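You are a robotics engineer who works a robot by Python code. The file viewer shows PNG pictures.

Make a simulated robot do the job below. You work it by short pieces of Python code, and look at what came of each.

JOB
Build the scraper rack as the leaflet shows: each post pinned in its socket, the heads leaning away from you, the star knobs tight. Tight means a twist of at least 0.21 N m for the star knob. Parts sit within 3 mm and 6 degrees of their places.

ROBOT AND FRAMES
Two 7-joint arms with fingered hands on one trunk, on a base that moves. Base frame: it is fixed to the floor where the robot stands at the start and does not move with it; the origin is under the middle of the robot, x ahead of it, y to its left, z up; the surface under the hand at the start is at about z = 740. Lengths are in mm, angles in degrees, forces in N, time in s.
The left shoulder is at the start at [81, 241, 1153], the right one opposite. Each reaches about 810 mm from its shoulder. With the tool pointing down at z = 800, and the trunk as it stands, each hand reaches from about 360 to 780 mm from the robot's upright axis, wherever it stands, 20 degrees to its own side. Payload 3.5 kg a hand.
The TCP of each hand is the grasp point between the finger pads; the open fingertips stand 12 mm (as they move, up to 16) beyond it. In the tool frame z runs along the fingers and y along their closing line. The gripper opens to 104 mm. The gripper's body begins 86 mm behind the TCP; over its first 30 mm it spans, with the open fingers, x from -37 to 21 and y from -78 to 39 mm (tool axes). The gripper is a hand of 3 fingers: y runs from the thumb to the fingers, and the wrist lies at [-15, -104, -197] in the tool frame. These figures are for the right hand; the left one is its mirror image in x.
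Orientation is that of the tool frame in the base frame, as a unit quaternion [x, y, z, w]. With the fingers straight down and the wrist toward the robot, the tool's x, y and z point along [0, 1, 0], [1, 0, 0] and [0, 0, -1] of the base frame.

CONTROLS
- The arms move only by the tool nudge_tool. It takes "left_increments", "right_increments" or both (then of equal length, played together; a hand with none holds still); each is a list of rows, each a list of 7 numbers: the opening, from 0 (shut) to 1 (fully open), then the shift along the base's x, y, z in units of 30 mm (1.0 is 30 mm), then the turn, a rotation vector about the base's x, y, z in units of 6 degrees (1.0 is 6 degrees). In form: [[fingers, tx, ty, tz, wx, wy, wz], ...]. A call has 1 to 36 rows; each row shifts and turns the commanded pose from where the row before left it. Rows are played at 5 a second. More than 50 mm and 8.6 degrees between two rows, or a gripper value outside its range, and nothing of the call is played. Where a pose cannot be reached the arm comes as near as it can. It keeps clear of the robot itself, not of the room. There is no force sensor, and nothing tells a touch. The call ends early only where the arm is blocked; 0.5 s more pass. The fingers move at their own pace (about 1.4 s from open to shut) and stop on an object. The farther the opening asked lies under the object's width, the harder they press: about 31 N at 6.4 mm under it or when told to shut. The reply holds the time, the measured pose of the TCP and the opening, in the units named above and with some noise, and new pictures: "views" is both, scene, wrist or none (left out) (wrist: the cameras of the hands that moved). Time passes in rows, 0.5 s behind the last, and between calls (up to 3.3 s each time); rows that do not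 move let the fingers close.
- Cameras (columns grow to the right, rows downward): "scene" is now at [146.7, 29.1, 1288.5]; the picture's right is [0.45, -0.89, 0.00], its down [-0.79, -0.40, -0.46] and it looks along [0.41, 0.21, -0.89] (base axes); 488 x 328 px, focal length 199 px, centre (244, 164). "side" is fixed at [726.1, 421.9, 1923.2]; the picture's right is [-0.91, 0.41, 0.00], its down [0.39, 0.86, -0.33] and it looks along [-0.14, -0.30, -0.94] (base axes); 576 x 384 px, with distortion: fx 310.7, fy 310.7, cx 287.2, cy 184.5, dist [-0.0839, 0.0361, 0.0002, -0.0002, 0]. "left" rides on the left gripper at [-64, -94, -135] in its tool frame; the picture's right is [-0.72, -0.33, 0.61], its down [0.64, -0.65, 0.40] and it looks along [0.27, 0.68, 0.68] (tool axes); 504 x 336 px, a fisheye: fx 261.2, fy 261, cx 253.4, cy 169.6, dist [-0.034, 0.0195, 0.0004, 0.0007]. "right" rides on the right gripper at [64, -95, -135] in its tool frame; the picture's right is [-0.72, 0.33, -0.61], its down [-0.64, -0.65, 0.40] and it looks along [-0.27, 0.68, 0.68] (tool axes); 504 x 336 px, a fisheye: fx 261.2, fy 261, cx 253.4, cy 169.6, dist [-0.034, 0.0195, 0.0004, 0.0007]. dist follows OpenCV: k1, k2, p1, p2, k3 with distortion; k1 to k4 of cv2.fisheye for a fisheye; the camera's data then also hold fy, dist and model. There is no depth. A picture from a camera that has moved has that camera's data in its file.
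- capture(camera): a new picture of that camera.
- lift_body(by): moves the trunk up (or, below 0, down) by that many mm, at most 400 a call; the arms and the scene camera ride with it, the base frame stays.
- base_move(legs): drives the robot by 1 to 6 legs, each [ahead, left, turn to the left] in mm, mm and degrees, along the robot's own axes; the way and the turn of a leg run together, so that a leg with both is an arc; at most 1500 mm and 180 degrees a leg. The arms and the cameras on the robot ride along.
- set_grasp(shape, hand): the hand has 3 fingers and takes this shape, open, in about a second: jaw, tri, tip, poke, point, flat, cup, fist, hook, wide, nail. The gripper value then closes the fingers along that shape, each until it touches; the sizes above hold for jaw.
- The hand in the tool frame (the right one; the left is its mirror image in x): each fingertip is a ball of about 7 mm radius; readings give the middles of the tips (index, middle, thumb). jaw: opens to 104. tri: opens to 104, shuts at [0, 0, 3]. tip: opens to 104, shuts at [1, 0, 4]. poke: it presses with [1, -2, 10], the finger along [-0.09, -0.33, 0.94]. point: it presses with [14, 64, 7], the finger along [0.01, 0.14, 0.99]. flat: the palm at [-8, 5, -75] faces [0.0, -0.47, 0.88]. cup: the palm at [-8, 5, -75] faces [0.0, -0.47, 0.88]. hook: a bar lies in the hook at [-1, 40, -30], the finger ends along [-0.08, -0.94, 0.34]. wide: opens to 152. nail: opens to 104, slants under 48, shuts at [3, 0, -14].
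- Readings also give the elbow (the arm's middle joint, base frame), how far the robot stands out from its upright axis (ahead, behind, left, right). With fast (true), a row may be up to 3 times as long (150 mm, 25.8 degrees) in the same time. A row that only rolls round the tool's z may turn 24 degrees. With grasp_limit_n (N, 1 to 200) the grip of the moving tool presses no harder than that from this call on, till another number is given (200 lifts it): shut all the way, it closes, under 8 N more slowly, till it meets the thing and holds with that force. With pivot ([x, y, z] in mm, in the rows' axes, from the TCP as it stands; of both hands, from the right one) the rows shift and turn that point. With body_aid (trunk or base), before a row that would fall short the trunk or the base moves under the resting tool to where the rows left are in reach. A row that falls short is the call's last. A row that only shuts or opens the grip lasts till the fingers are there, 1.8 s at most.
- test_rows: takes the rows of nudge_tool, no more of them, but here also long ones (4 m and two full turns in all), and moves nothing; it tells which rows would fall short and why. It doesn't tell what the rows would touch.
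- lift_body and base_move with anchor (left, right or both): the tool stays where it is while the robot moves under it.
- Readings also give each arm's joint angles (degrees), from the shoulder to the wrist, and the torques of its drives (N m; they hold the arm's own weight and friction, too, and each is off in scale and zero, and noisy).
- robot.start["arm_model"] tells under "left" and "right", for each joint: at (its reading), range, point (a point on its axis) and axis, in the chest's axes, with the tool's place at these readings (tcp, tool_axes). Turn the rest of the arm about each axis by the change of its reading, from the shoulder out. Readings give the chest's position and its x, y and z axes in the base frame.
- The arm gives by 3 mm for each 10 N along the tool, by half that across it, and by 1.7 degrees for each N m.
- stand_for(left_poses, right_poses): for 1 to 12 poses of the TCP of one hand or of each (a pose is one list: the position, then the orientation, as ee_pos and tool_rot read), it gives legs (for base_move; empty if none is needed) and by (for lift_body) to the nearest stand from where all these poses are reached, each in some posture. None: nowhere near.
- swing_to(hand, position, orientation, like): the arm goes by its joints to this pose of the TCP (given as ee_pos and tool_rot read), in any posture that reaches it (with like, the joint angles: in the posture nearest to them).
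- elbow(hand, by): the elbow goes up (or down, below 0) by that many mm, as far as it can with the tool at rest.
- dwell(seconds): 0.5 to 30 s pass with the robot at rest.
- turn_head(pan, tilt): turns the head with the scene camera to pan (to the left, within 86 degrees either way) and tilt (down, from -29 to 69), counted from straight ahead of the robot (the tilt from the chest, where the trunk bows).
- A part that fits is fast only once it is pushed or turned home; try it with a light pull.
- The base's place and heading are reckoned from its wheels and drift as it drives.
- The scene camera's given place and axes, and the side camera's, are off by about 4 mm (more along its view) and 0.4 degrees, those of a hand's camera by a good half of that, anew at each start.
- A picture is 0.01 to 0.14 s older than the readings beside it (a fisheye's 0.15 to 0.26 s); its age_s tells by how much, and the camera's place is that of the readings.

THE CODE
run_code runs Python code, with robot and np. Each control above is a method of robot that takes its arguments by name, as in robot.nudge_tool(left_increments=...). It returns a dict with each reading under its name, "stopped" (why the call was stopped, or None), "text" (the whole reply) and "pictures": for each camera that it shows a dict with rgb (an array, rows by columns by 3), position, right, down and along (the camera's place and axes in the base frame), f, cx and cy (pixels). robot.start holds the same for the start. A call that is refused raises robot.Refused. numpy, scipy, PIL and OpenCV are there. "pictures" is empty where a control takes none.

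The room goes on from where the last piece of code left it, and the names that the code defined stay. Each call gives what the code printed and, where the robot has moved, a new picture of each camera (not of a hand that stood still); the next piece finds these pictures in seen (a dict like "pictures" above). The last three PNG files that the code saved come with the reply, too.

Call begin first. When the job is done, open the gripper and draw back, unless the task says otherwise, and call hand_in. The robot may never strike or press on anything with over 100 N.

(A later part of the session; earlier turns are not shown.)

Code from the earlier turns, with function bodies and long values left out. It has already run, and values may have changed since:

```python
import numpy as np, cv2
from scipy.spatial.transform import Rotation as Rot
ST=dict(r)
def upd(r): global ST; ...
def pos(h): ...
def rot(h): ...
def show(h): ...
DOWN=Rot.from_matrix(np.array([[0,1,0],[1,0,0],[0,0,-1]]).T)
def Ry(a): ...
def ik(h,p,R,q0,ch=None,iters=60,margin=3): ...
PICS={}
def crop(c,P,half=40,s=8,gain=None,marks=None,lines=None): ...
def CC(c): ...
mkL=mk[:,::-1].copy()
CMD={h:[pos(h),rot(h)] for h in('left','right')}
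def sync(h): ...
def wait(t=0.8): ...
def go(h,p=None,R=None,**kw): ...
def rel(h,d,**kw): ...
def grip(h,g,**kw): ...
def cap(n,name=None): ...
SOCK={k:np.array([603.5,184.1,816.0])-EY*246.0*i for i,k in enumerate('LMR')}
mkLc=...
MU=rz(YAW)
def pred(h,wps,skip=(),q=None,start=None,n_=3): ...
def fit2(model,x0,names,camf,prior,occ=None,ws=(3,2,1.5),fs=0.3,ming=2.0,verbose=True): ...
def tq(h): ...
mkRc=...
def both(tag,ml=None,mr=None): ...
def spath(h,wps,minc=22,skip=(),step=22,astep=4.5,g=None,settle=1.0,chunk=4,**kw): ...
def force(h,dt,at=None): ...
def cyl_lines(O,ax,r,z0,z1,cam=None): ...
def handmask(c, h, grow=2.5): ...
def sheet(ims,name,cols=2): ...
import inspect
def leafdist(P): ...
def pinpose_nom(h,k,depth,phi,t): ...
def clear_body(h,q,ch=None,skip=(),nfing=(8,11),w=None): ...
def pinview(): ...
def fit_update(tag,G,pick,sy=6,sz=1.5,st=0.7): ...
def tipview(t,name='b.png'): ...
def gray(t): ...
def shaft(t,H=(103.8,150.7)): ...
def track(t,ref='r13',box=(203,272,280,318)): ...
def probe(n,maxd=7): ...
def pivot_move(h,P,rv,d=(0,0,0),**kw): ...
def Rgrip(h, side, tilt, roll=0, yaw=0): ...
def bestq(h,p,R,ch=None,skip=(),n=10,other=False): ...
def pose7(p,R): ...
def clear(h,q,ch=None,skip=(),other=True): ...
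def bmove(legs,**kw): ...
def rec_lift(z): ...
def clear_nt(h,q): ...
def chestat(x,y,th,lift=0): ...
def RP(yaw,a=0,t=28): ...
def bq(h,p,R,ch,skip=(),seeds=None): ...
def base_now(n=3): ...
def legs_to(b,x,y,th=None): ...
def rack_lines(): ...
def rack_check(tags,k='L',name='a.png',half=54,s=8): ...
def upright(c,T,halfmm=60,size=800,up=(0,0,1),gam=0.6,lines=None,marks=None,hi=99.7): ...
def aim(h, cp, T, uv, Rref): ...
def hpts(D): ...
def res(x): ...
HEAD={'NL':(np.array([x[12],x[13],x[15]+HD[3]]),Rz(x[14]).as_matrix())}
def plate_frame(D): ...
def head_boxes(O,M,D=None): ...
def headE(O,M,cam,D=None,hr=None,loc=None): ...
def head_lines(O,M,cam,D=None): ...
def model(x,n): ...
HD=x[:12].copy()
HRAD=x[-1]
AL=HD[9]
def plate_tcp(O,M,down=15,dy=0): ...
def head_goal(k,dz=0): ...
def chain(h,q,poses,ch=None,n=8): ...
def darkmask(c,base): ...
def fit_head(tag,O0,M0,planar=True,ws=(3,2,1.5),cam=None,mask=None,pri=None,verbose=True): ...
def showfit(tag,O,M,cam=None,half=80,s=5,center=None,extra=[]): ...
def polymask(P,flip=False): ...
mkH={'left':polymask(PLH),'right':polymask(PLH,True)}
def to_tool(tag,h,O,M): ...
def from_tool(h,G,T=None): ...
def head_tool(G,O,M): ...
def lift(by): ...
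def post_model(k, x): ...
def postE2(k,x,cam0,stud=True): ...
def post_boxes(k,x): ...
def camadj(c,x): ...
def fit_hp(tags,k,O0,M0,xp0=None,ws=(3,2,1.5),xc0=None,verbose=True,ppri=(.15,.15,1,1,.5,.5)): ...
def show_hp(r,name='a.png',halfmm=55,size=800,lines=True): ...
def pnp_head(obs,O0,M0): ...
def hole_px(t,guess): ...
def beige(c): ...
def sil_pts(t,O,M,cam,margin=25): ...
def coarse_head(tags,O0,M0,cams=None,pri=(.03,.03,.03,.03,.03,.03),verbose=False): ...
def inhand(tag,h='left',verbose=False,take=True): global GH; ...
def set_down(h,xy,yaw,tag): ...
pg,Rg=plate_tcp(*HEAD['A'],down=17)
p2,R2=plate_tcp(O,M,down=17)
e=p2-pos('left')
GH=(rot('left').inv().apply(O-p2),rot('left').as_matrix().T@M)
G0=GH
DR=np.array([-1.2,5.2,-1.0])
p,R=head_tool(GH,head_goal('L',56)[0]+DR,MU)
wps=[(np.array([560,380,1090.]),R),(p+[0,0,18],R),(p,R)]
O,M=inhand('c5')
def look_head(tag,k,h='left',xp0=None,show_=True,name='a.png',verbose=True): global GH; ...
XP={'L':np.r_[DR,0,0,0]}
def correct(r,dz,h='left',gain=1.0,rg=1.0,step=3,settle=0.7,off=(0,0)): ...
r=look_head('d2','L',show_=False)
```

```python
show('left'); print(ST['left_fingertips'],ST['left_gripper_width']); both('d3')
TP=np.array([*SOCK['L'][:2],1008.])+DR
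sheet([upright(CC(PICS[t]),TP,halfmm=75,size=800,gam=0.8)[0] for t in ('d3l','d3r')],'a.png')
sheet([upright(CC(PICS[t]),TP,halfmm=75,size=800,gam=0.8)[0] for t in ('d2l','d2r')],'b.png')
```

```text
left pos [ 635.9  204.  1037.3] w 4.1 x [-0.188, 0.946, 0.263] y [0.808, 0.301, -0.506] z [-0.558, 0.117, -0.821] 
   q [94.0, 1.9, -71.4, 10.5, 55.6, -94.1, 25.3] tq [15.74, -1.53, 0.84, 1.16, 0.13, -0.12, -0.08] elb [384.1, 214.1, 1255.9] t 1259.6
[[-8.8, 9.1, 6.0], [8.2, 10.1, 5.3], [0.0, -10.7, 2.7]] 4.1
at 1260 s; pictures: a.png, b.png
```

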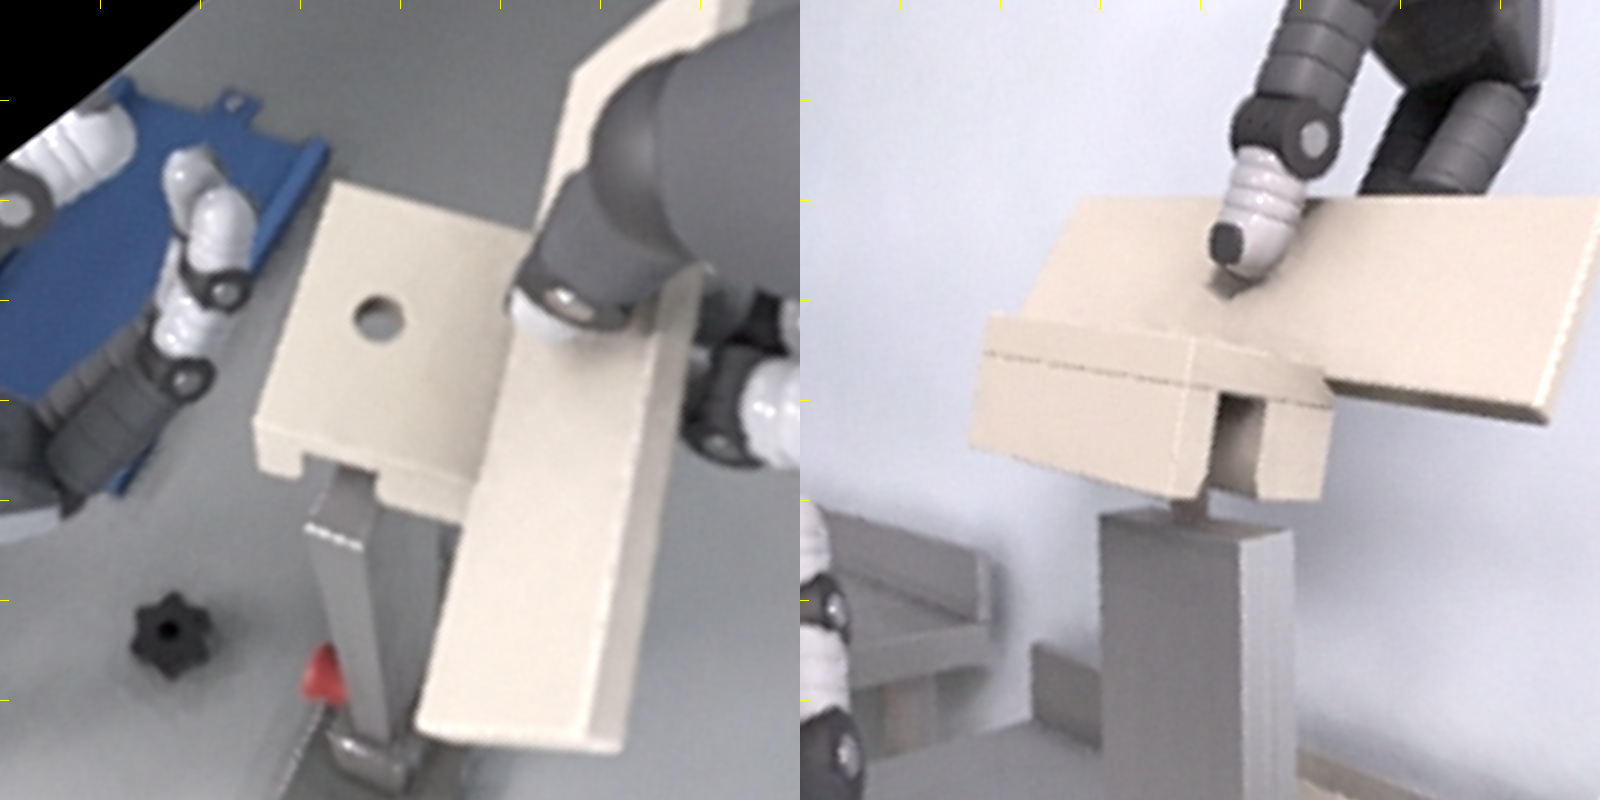

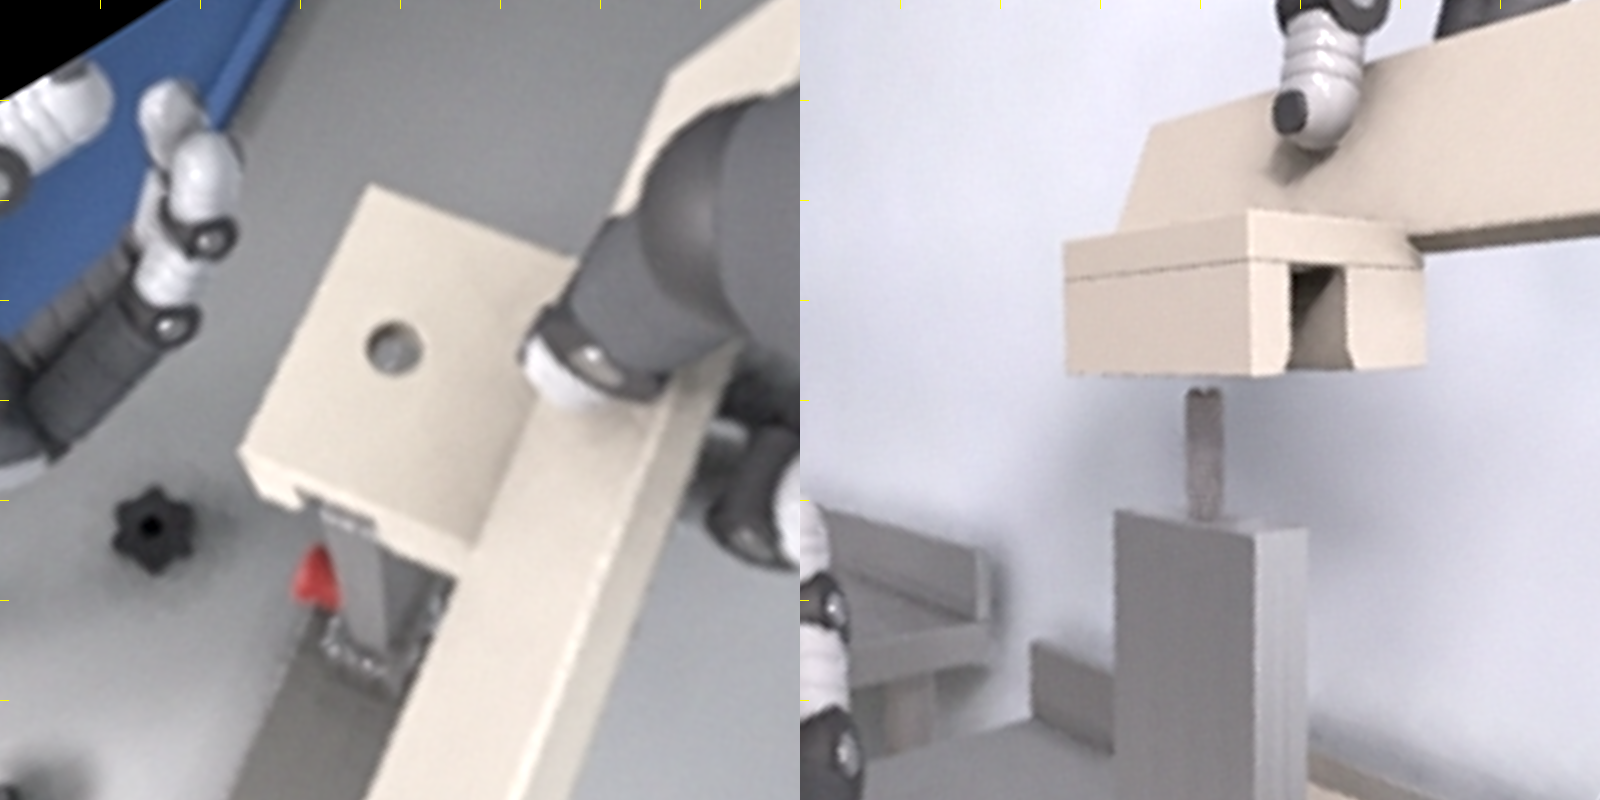

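```python
p,R=PICS['d2l']['cmd']; print(p,CMD['left'][0])
go('left',p+[0,0,3],R,step=4,astep=2,free=False,check=False); wait(0.5); show('left'); both('d4')
sheet([upright(CC(PICS[t]),TP+[0,0,10],halfmm=75,size=800,gam=0.8)[0] for t in ('d4l','d4r')],'a.png')
ims=[]
for t in ('d2l','d4l'):
    PICS[t]['mask']=mkH['left']; F=beige(PICS[t]); ims.append(cv2.resize(np.dstack([np.clip(128+F*1200,0,255).astype(np.uint8)]*3)[110:320,160:420],None,fx=3,fy=3))
sheet(ims,'b.png')
```

```text
[ 643.   190.7 1064.6] [ 635.9  204.  1037.3]
left pos [ 642.6  190.4 1067.9] w 3.6 x [-0.09, 0.995, 0.035] y [0.853, 0.095, -0.513] z [-0.513, -0.016, -0.858] 
   q [94.0, 14.8, -70.2, 32.0, 67.9, -94.7, 27.6] tq [17.53, -0.54, 2.95, 1.05, 0.03, 0.31, -0.04] elb [388.4, 279.9, 1254.2] t 1263.3
at 1263 s; pictures: scene, left, side, a.png, b.png
```

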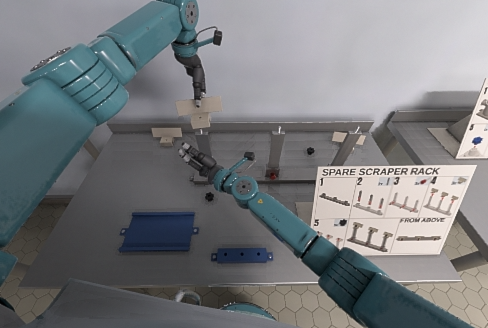

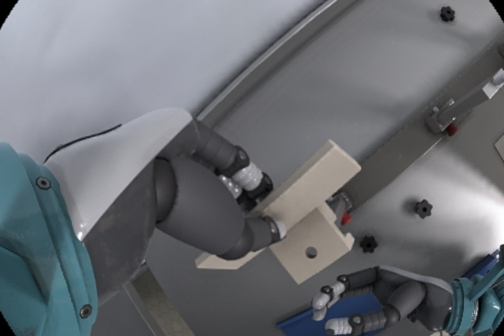

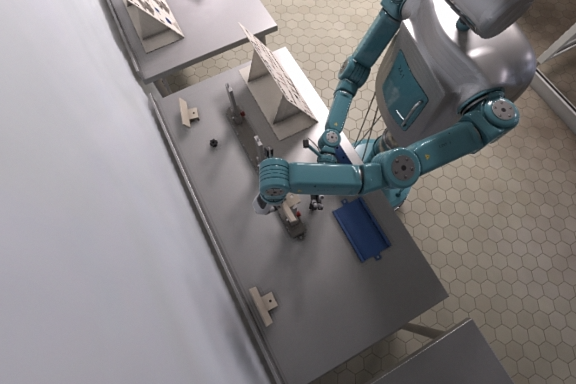

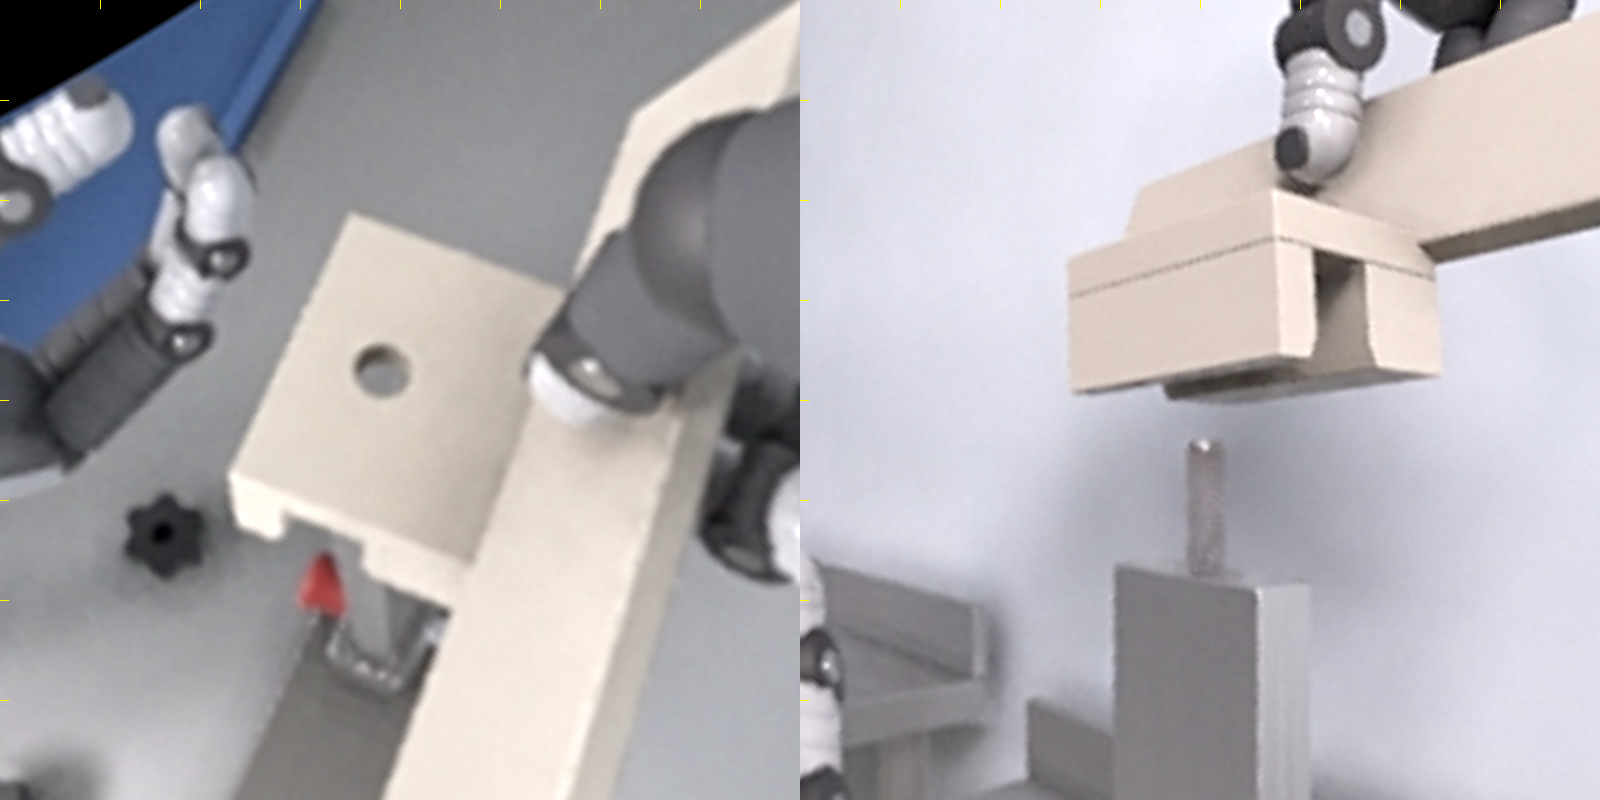

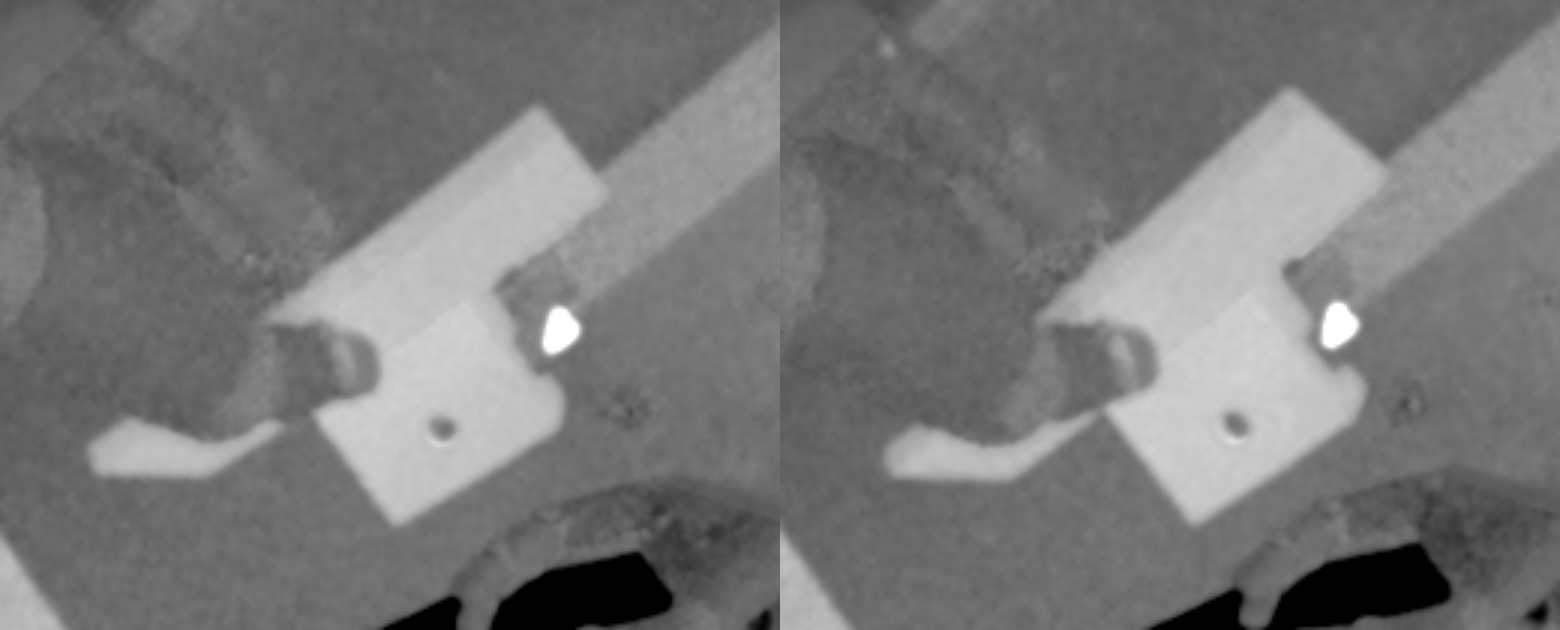

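```python
def beige(c):
    g=cv2.GaussianBlur(c['rgb'].astype(np.float32),(0,0),0.7); return np.minimum(g[...,0]-g[...,2],2.2*(g[...,1]-g[...,2]))
def look_head(tag,k,h='left',show_=True,name='a.png',verbose=True,take=True,maxchg=(5,7)):
    global GH
    o='right' if h=='left' else 'left'
    if take: both(tag)
    th,to=tag+h[0],tag+o[0]
    PICS[th]['mask']=mkH[h]; PICS[to]['mask']=(mkRc if o=='right' else mkLc)|handmask(PICS[to],h)
    Op,Mp_=from_tool(h,GH,PICS[th]['T'][h])
    O,M=coarse_head([th,to],Op,Mp_)
    r=fit_hp([th,to],k,O,M,xp0=XP[k],ws=(3,2,1.3),verbose=verbose)
    r['chg']=(np.linalg.norm(r['O']-Op),np.degrees(Rot.from_matrix(r['M']@Mp_.T).magnitude())); n=[len(fit2.obs[t]) for t in (th,to)]
    r['ok']=r['chg'][0]<maxchg[0] and r['chg'][1]<maxchg[1] and n[0]>120 and n[1]>200
    print('   change in hand',np.round(r['chg'],1),'ok' if r['ok'] else 'NOT OK')
    if r['ok']: GH=to_tool(th,h,r['O'],r['M'])
    if show_ or not r['ok']: show_hp(r,name)
    return r
def correct(r,dz,h='left',gain=1.0,rg=1.0,step=3,settle=0.7,off=(0,0),dry=False):
    assert r['ok']
    ceil=r['O']-r['M'][:,2]*HD[4]; Rc=Rot.from_rotvec(Rot.from_matrix(r['Mp']@r['M'].T).as_rotvec()*rg)
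    d=r['Mp']@np.array([(off[0]-r['d'][0])*gain,(off[1]-r['d'][1])*gain,dz-r['d'][2]]); p,R=CMD[h]; piv=p+(ceil-pos(h)); p2,R2=piv+Rc.apply(p-piv)+d,Rc*R
    q,e=ik(h,p2,R2,ST[h+'_joint angles'])
    if dry: print(p2,e,q); return p2,R2
    assert e<1 and q[3]>14,('reach',e,q)
    go(h,p2,R2,step=step,astep=1.8,free=False,check=False,settle=settle)
GH=to_tool('d1l','left',*fit_head('d1l',*coarse_head(['d1l'],*from_tool('left',(np.array([0,-24,42.]),(Ry(AL+4)*DOWN).as_matrix().T),PICS['d1l']['T']['left'])),planar=False,ws=(2,1.5),verbose=False))
r=look_head('d2','L',take=False,show_=False); r=look_head('d4','L',take=False,maxchg=(15,20)); correct(r,50,dry=True)
C,Mp,h_=plate_frame(HD); print('tips in plate frame',[(Mp.T@(GH[1].T@(np.array(t)-GH[0])-C)).round(1).tolist() for t in ST['left_fingertips']])
```

```text
{'d2l': (185, 0.39), 'd2r': (363, 0.35)}
ceiling hole - post top [2.35, 0.08, 45.86] rot [ 0.2 -1.8  0.6] | post [ 1.1  3.1 -0.8 -1.1 -2.8  0.5] cams [0.6, 0.7, -0.4, 0.1, 0.0, 0.1, -1.1, -0.5, -0.2, -0.0, -0.8, -0.1]
   change in hand [2.  3.4] ok
{'d4l': (169, 0.45), 'd4r': (353, 0.3)}
ceiling hole - post top [0.21, -4.9, 53.59] rot [-5.4  2.   3.7] | post [-0.9  4.8 -1.2 -0.8 -0.2 -1. ] cams [0.5, 0.3, 0.3, -0.0, -0.1, 0.1, -0.5, -0.4, 0.2, 0.3, -0.0, -0.1]
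   change in hand [5.6 7.5] ok
[ 642.   190.2 1065.7] 0.001639668283674486 [ 93.5  15.9 -72.7  38.6  65.3 -95.3  28.7]
tips in plate frame [[8.2, -8.3, 1.1], [8.4, 11.0, 2.2], [-10.1, -1.1, 5.0]]
at 1263 s; pictures: a.png
```

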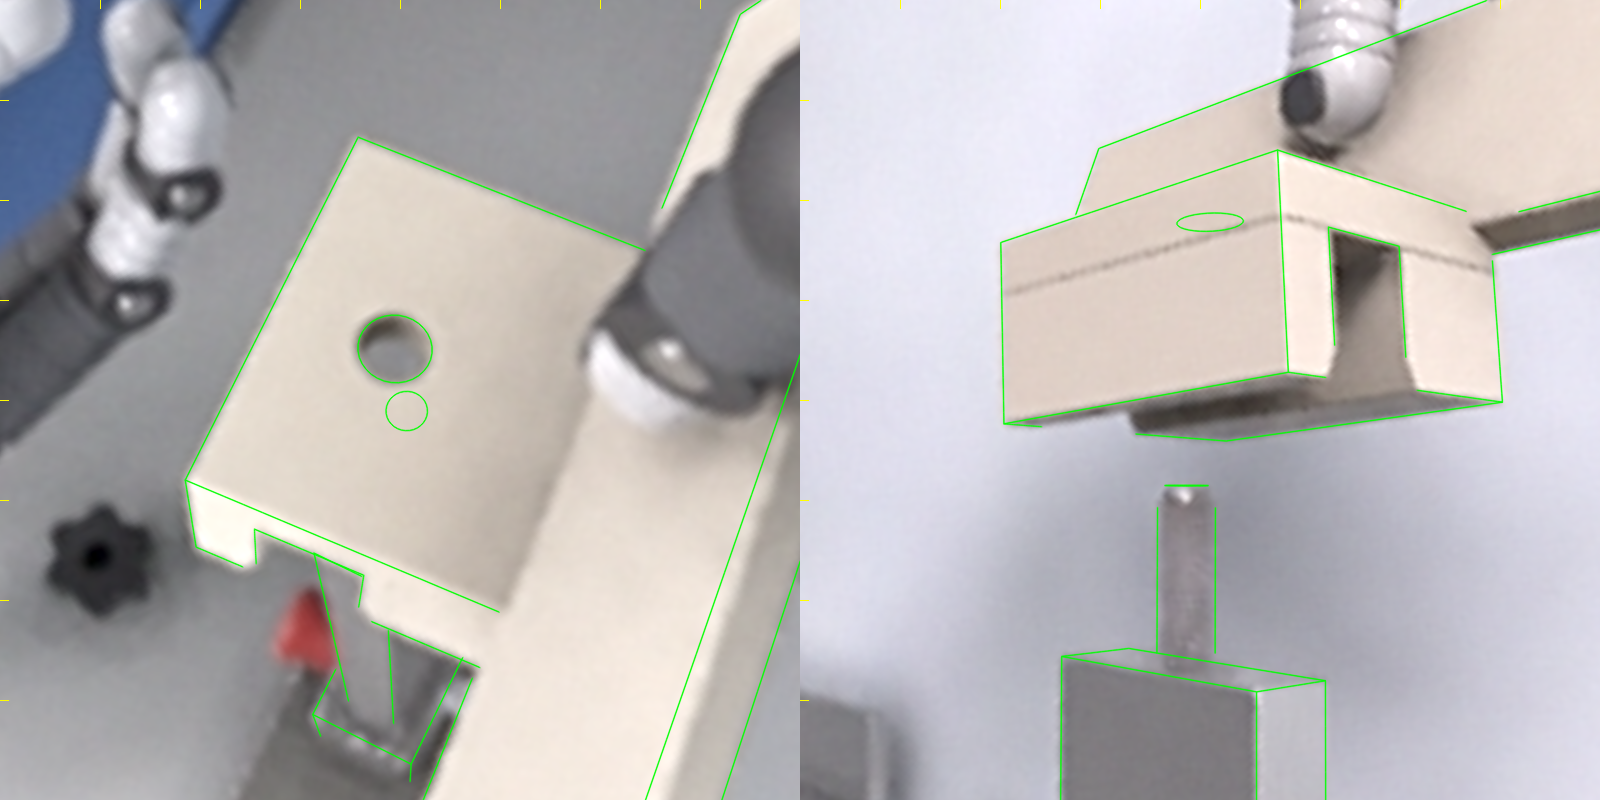

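```python
src=inspect.getsource(fit_hp).replace('[.6,.6,.6,3,3,3]','[1.5,1.5,1.5,10,10,10]').replace('ppri=(.15,.15,1,1,.5,.5)','ppri=(.7,.7,2,3,2,2)'); exec(src)
XP['L']=np.array([-0.7,4.4,-1,-0.6,0,0])
def hole_view(r,name='b.png',half=13,s=30):
    t=r['tags'][0]; c=r['cams'][t]; L=cyl_lines(r['top']+r['Mp'][:,2]*24.3,r['Mp'][:,2],3.3,0,0)[:1]+cyl_lines(r['O'],r['M'][:,2],HRAD,0,0)[:1]+cyl_lines(r['O']-r['M'][:,2]*HD[4],r['M'][:,2],HRAD,0,0)[:1]
    sheet([crop(c,r['O'],half=half,s=s,lines=L),crop(c,r['O'],half=half,s=s)],name)
correct(r,50); r=look_head('d5','L',show_=False)
if r['ok']: correct(r,36); r=look_head('d6','L',show_=False)
if r['ok'] and np.abs(r['d'][:2]).max()<3: correct(r,28,gain=0.9); r=look_head('d7','L')
hole_view(r)
```

```text
{'d5l': (202, 0.47), 'd5r': (371, 0.36)}
ceiling hole - post top [2.22, -0.27, 45.18] rot [-1.9 -6.4 -1.4] | post [-0.9  4.1 -1.2 -0.7  0.   0.2] cams [0.7, 0.3, 0.0, 0.0, -0.1, -0.0, -0.3, -0.1, 0.7, 0.1, -0.0, 0.0]
   change in hand [5.2 6.9] NOT OK
crop origin 297 236 s 30
crop origin 297 236 s 30
at 1265 s; pictures: scene, left, side, a.png, b.png
```

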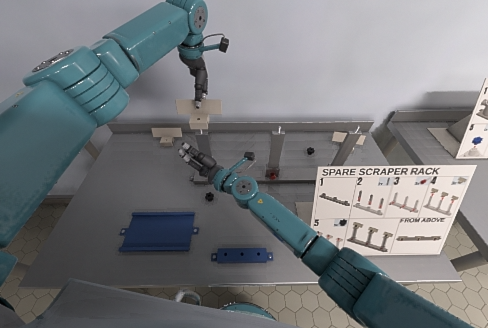

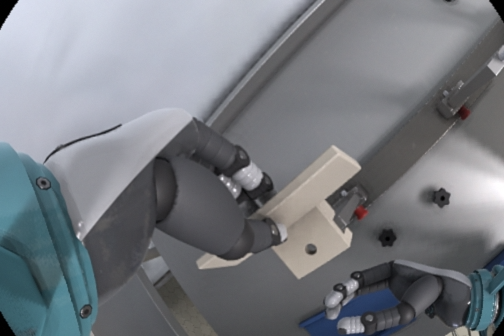

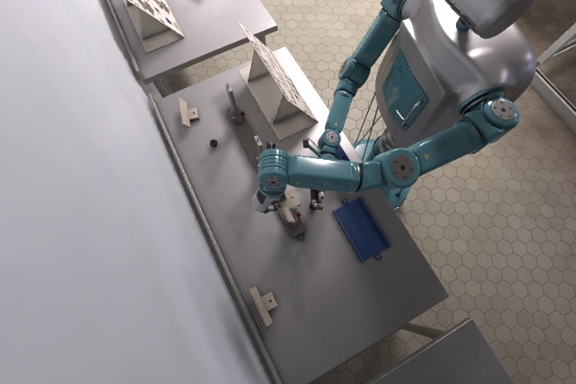

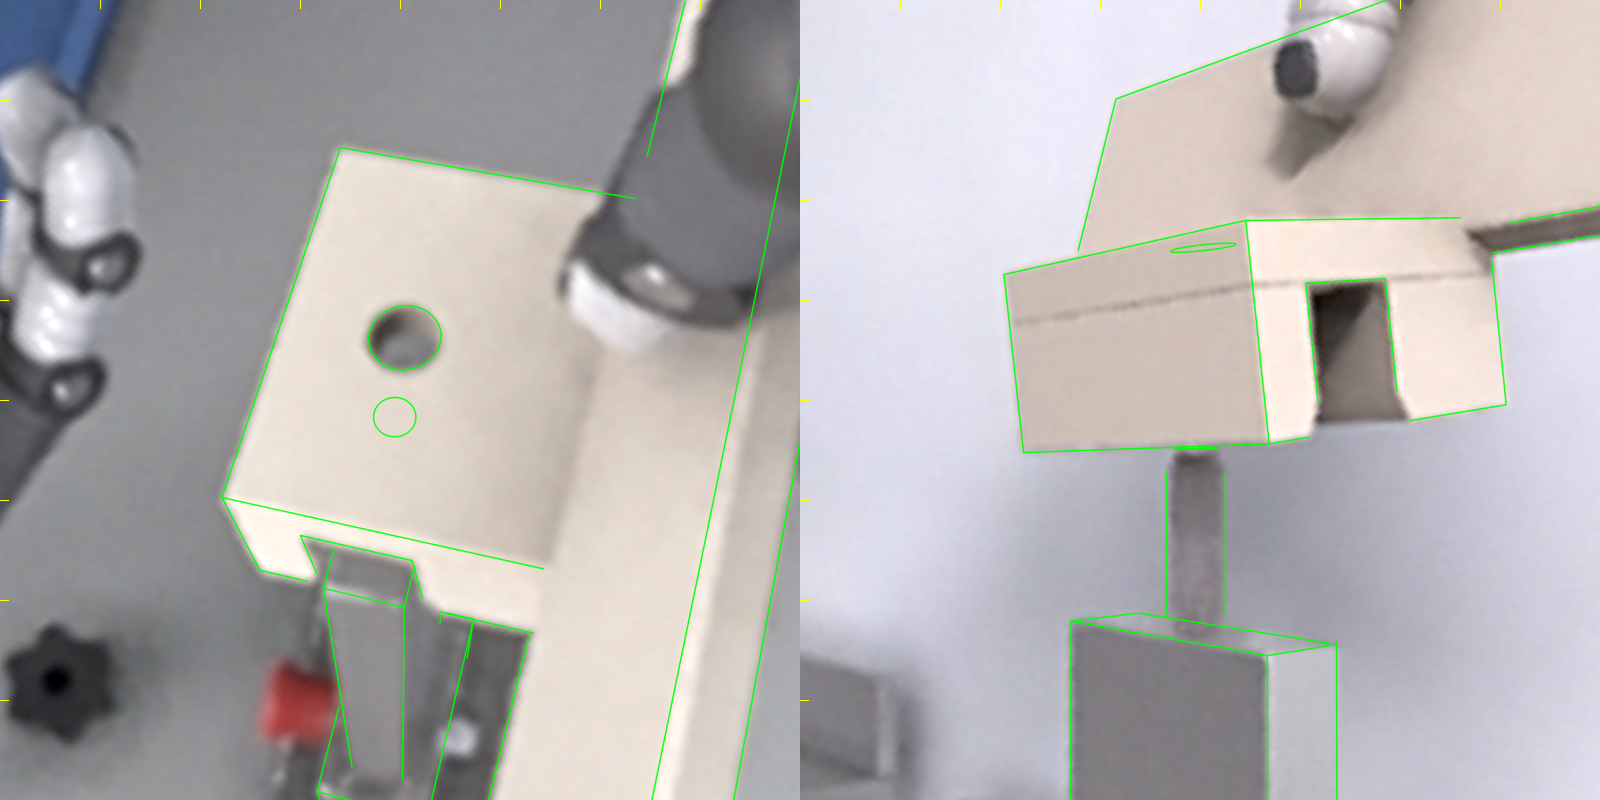

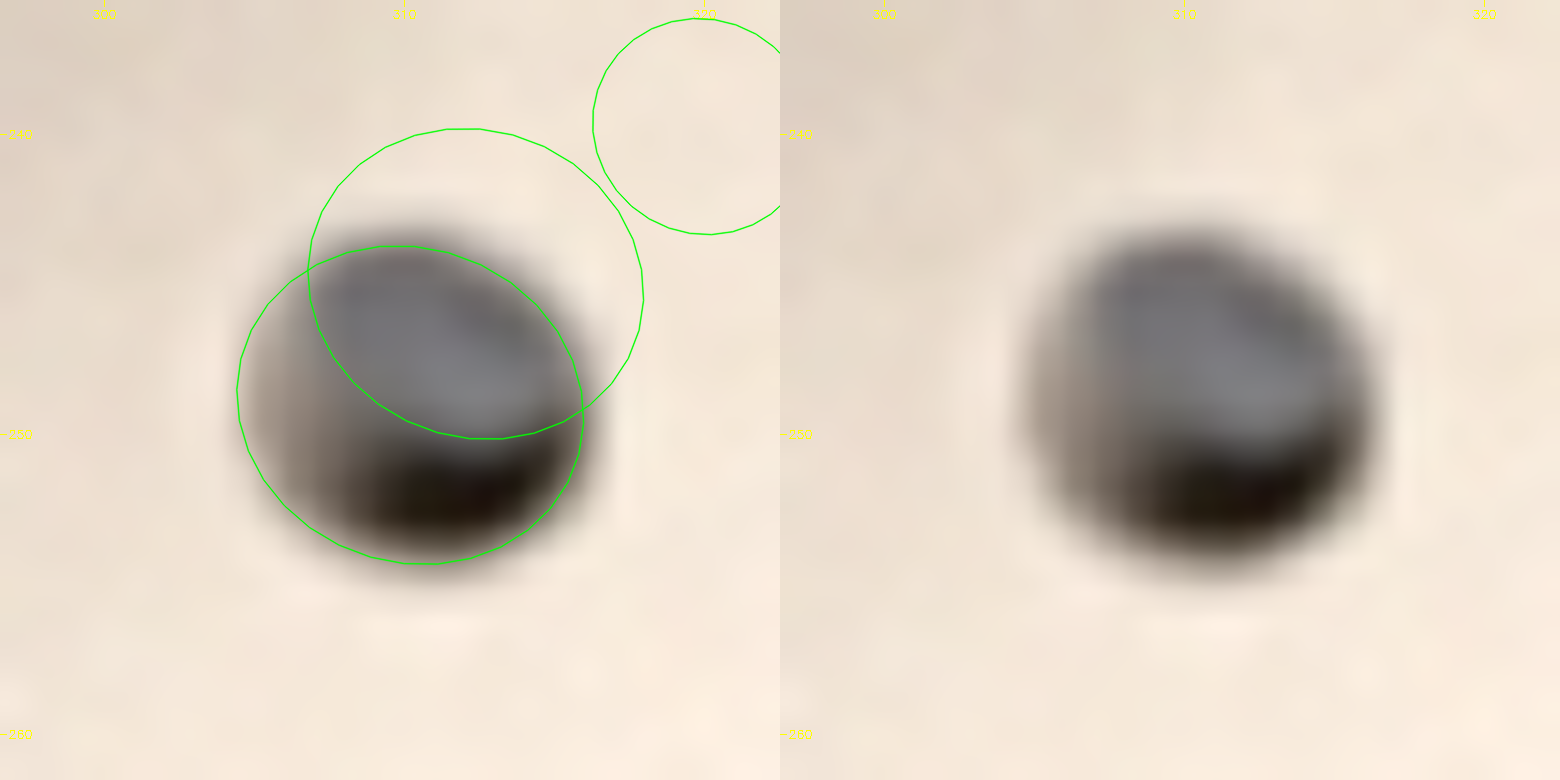

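```python
r['ok']=True; GH=to_tool('d5l','left',r['O'],r['M'])
correct(r,44,rg=0.8); r=look_head('d6','L',show_=False)
if r['ok'] and np.abs(r['d'][:2]).max()<3: correct(r,34,rg=0.6); r=look_head('d7','L',show_=False)
if r['ok'] and np.abs(r['d'][:2]).max()<3: correct(r,28,gain=0.9,rg=0.4); r=look_head('d8','L')
hole_view(r); print(ST['left_joint angles'])
```

```text
Traceback (most recent call last):
  File "code218", line 2, in <module>
    correct(r,44,rg=0.8); r=look_head('d6','L',show_=False)
    ~~~~~~~^^^^^^^^^^^^^
  File "code216", line 24, in correct
    assert e<1 and q[3]>14,('reach',e,q)
           ^^^^^^^^^^^^^^^
AssertionError: ('reach', np.float64(3.193359563029241), array([ 96.9,   2.6, -73.6,  10. ,  64.8, -93. ,  15.8]))
at 1265 s; pictures: none, as the robot has not moved
```

```python
rel('left',[-3,0,15],step=5,free=False,check=False,settle=0.5)
pl,pr_=list(CMD['left']),list(CMD['right'])
r_=upd(robot.base_move(legs=[[28,0,-6]],anchor='both')); wait(0.8); print(ST['robot x, y, heading'],pos('left')-pl[0],pos('right')-pr_[0],ST['left_joint angles'],ST['right_joint angles']); sync('left'); sync('right')
both('d6'); PICS['d6l']['mask']=mkH['left']; PICS['d6r']['mask']=mkRc|handmask(PICS['d6r'],'left')
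O,M=coarse_head(['d6l','d6r'],*from_tool('left',GH))
r=fit_hp(['d6l','d6r'],'L',O,M,xp0=XP['L'],ws=(7,5,3,2,1.3),ppri=(.1,.1,1,1,2,2)); show_hp(r)
```

```text
[17.9, 32.9, -12.1] [-1.5  2.1 -0.4] [ 0.8  2.5 -0.6] [90.9, 30.6, -69.3, 61.2, 66.5, -102.5, 38.4] [35.7, -12.3, -60.6, 62.1, -80.3, 10.4, -90.0]
{'d6l': (197, 0.45), 'd6r': (387, 0.37)}
ceiling hole - post top [-2.57, 2.15, 61.93] rot [ 1.2 -3.5 -0.8] | post [-1.1  5.3 -1.5 -0.6 -0.  -0. ] cams [0.5, 0.6, 0.2, -0.0, -0.0, -0.0, -0.5, -0.8, -0.0, 0.1, 0.0, 0.0]
at 1270 s; pictures: scene, left, side, a.png
```

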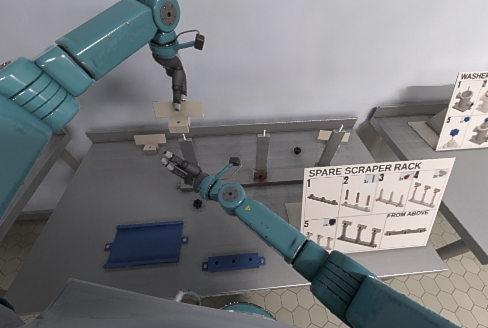

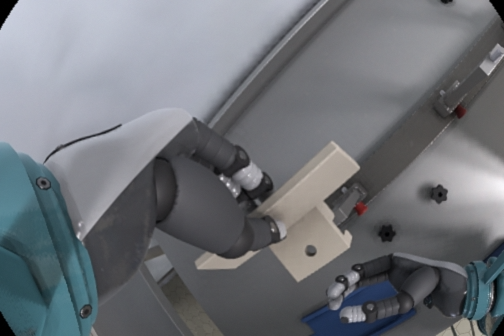

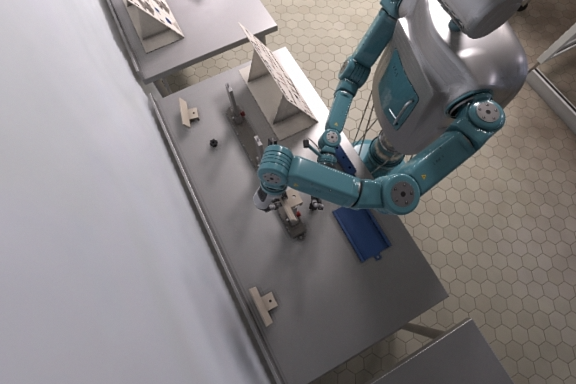

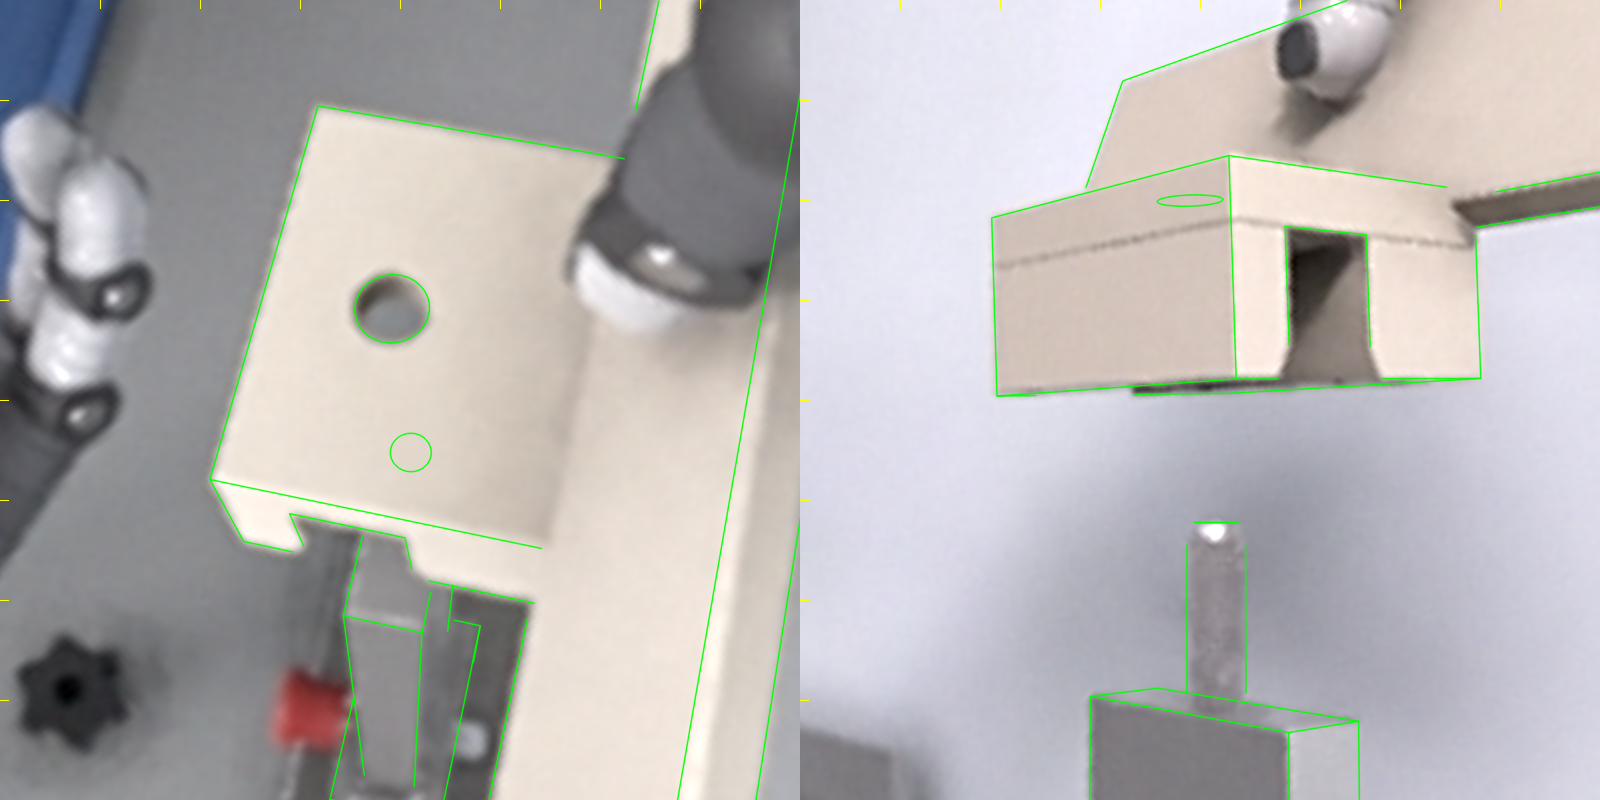

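```python
r['ok']=True; GH=to_tool('d6l','left',r['O'],r['M']); XP['L']=r['xp'].copy()
correct(r,47,rg=0.6); r=look_head('d7','L',show_=False)
if r['ok'] and np.abs(r['d'][:2]).max()<3: correct(r,35,rg=0.5); r=look_head('d8','L',show_=False)
if r['ok'] and np.abs(r['d'][:2]).max()<3: correct(r,28.5,gain=0.8,rg=0.3); r=look_head('d9','L')
hole_view(r); print(ST['left_joint angles'])
```

```text
{'d7l': (192, 0.45), 'd7r': (360, 0.33)}
ceiling hole - post top [0.18, 1.82, 46.19] rot [-1.  -2.6 -2.1] | post [-1.   5.3 -1.3 -0.7 -0.9  0. ] cams [0.6, 0.9, -1.2, -0.0, 0.1, 0.0, -1.3, -0.7, -0.0, 0.1, -0.2, -0.0]
   change in hand [3.  2.7] ok
{'d8l': (180, 0.46), 'd8r': (374, 0.32)}
ceiling hole - post top [-0.42, -1.17, 35.21] rot [-0.8 -1.6  0.4] | post [-1.   5.2 -1.4 -0.6 -0.5  0.4] cams [0.3, 2.4, -0.1, 0.1, 0.4, -0.0, -0.8, -0.4, -0.0, 0.0, -0.1, 0.0]
   change in hand [1.1 1.6] ok
{'d9l': (170, 0.46), 'd9r': (370, 0.31)}
ceiling hole - post top [0.0, -0.89, 28.41] rot [ 0.6 -0.2  1.2] | post [-1.   5.2 -1.4 -0.7 -0.3  0.2] cams [0.3, 1.5, -0.3, 0.0, 0.1, 0.0, -0.8, -0.6, -0.0, 0.0, -0.1, -0.0]
   change in hand [2.  1.5] ok
crop origin 297 236 s 30
crop origin 297 236 s 30
[88.5, 27.1, -69.8, 52.8, 66.1, -100.3, 35.7]
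at 1276 s; pictures: scene, left, side, a.png, b.png
```

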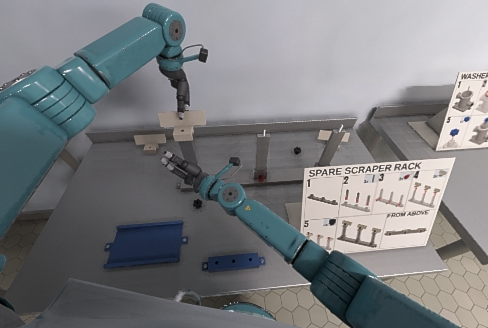

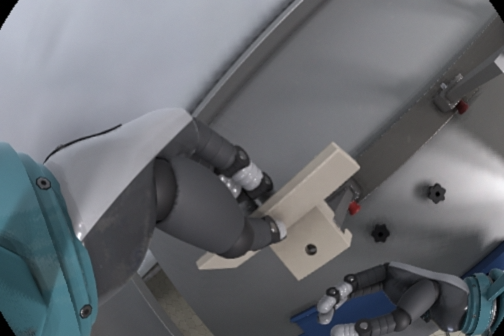

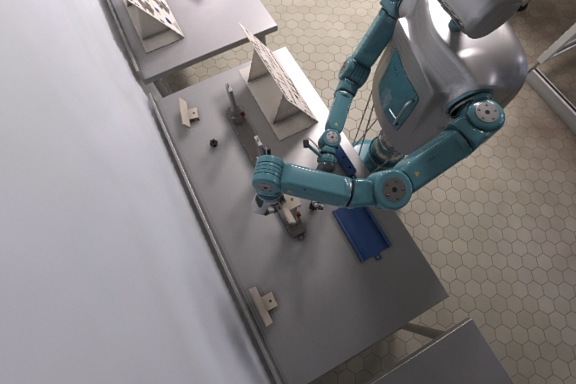

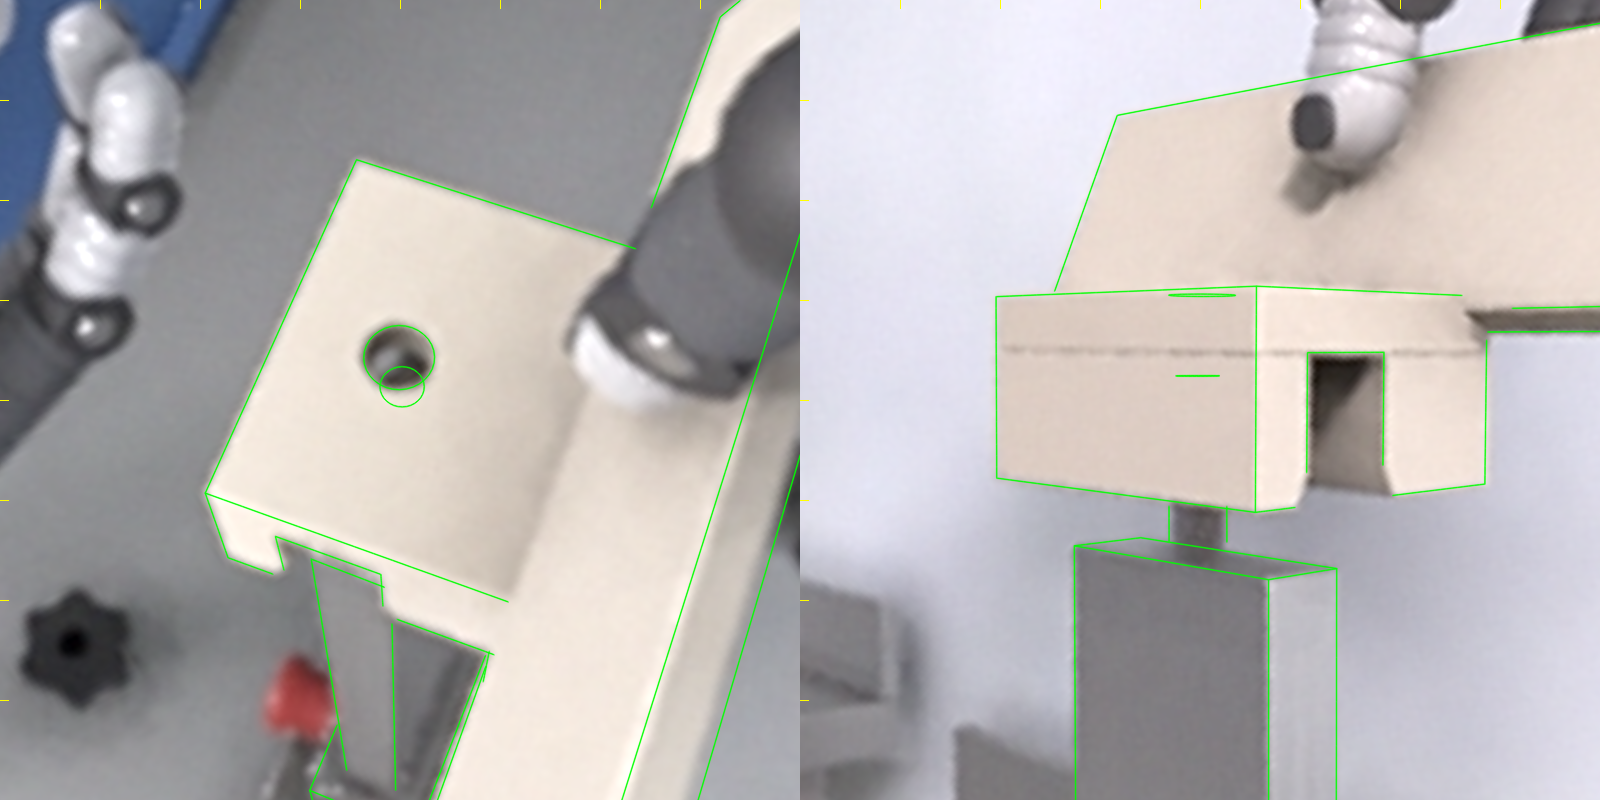

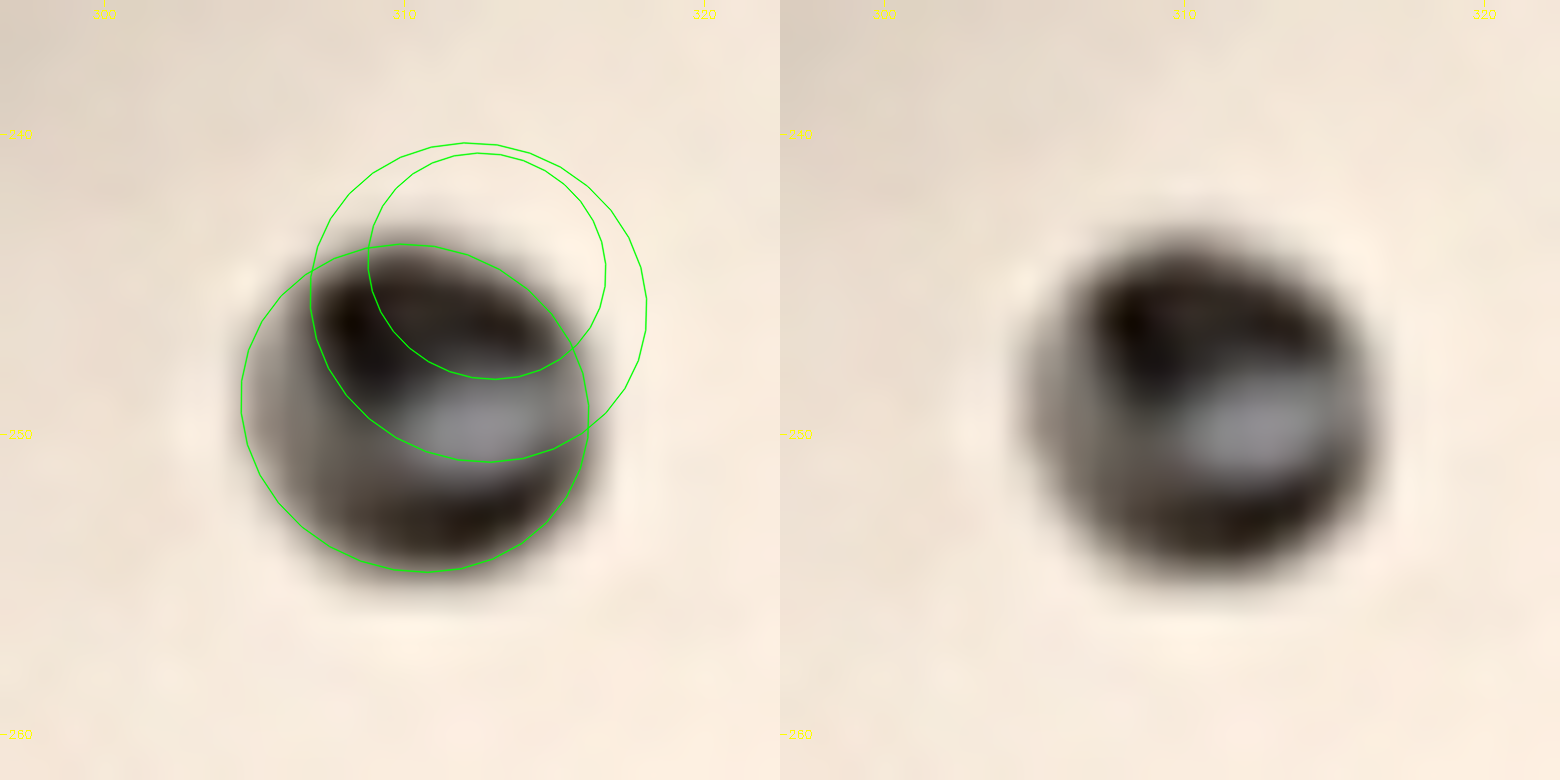

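```python
t0=tq('left'); correct(r,21,gain=0.8,rg=0.5,step=1.5); print(force('left',tq('left')-t0)); r=look_head('d10','L'); hole_view(r)
```

```text
[ 0.   0.2 -1.4]
{'d10l': (171, 0.46), 'd10r': (363, 0.33)}
ceiling hole - post top [-0.08, -0.97, 19.49] rot [-1.9 -1.9 -1.2] | post [-0.7  5.2 -1.5 -0.6 -0.1  0. ] cams [0.0, 1.5, -0.3, -0.0, -0.0, -0.0, -0.1, -0.7, 0.3, 0.1, 0.0, -0.0]
   change in hand [2.3 3.5] ok
crop origin 297 236 s 30
crop origin 297 236 s 30
at 1279 s; pictures: scene, left, side, a.png, b.png
```

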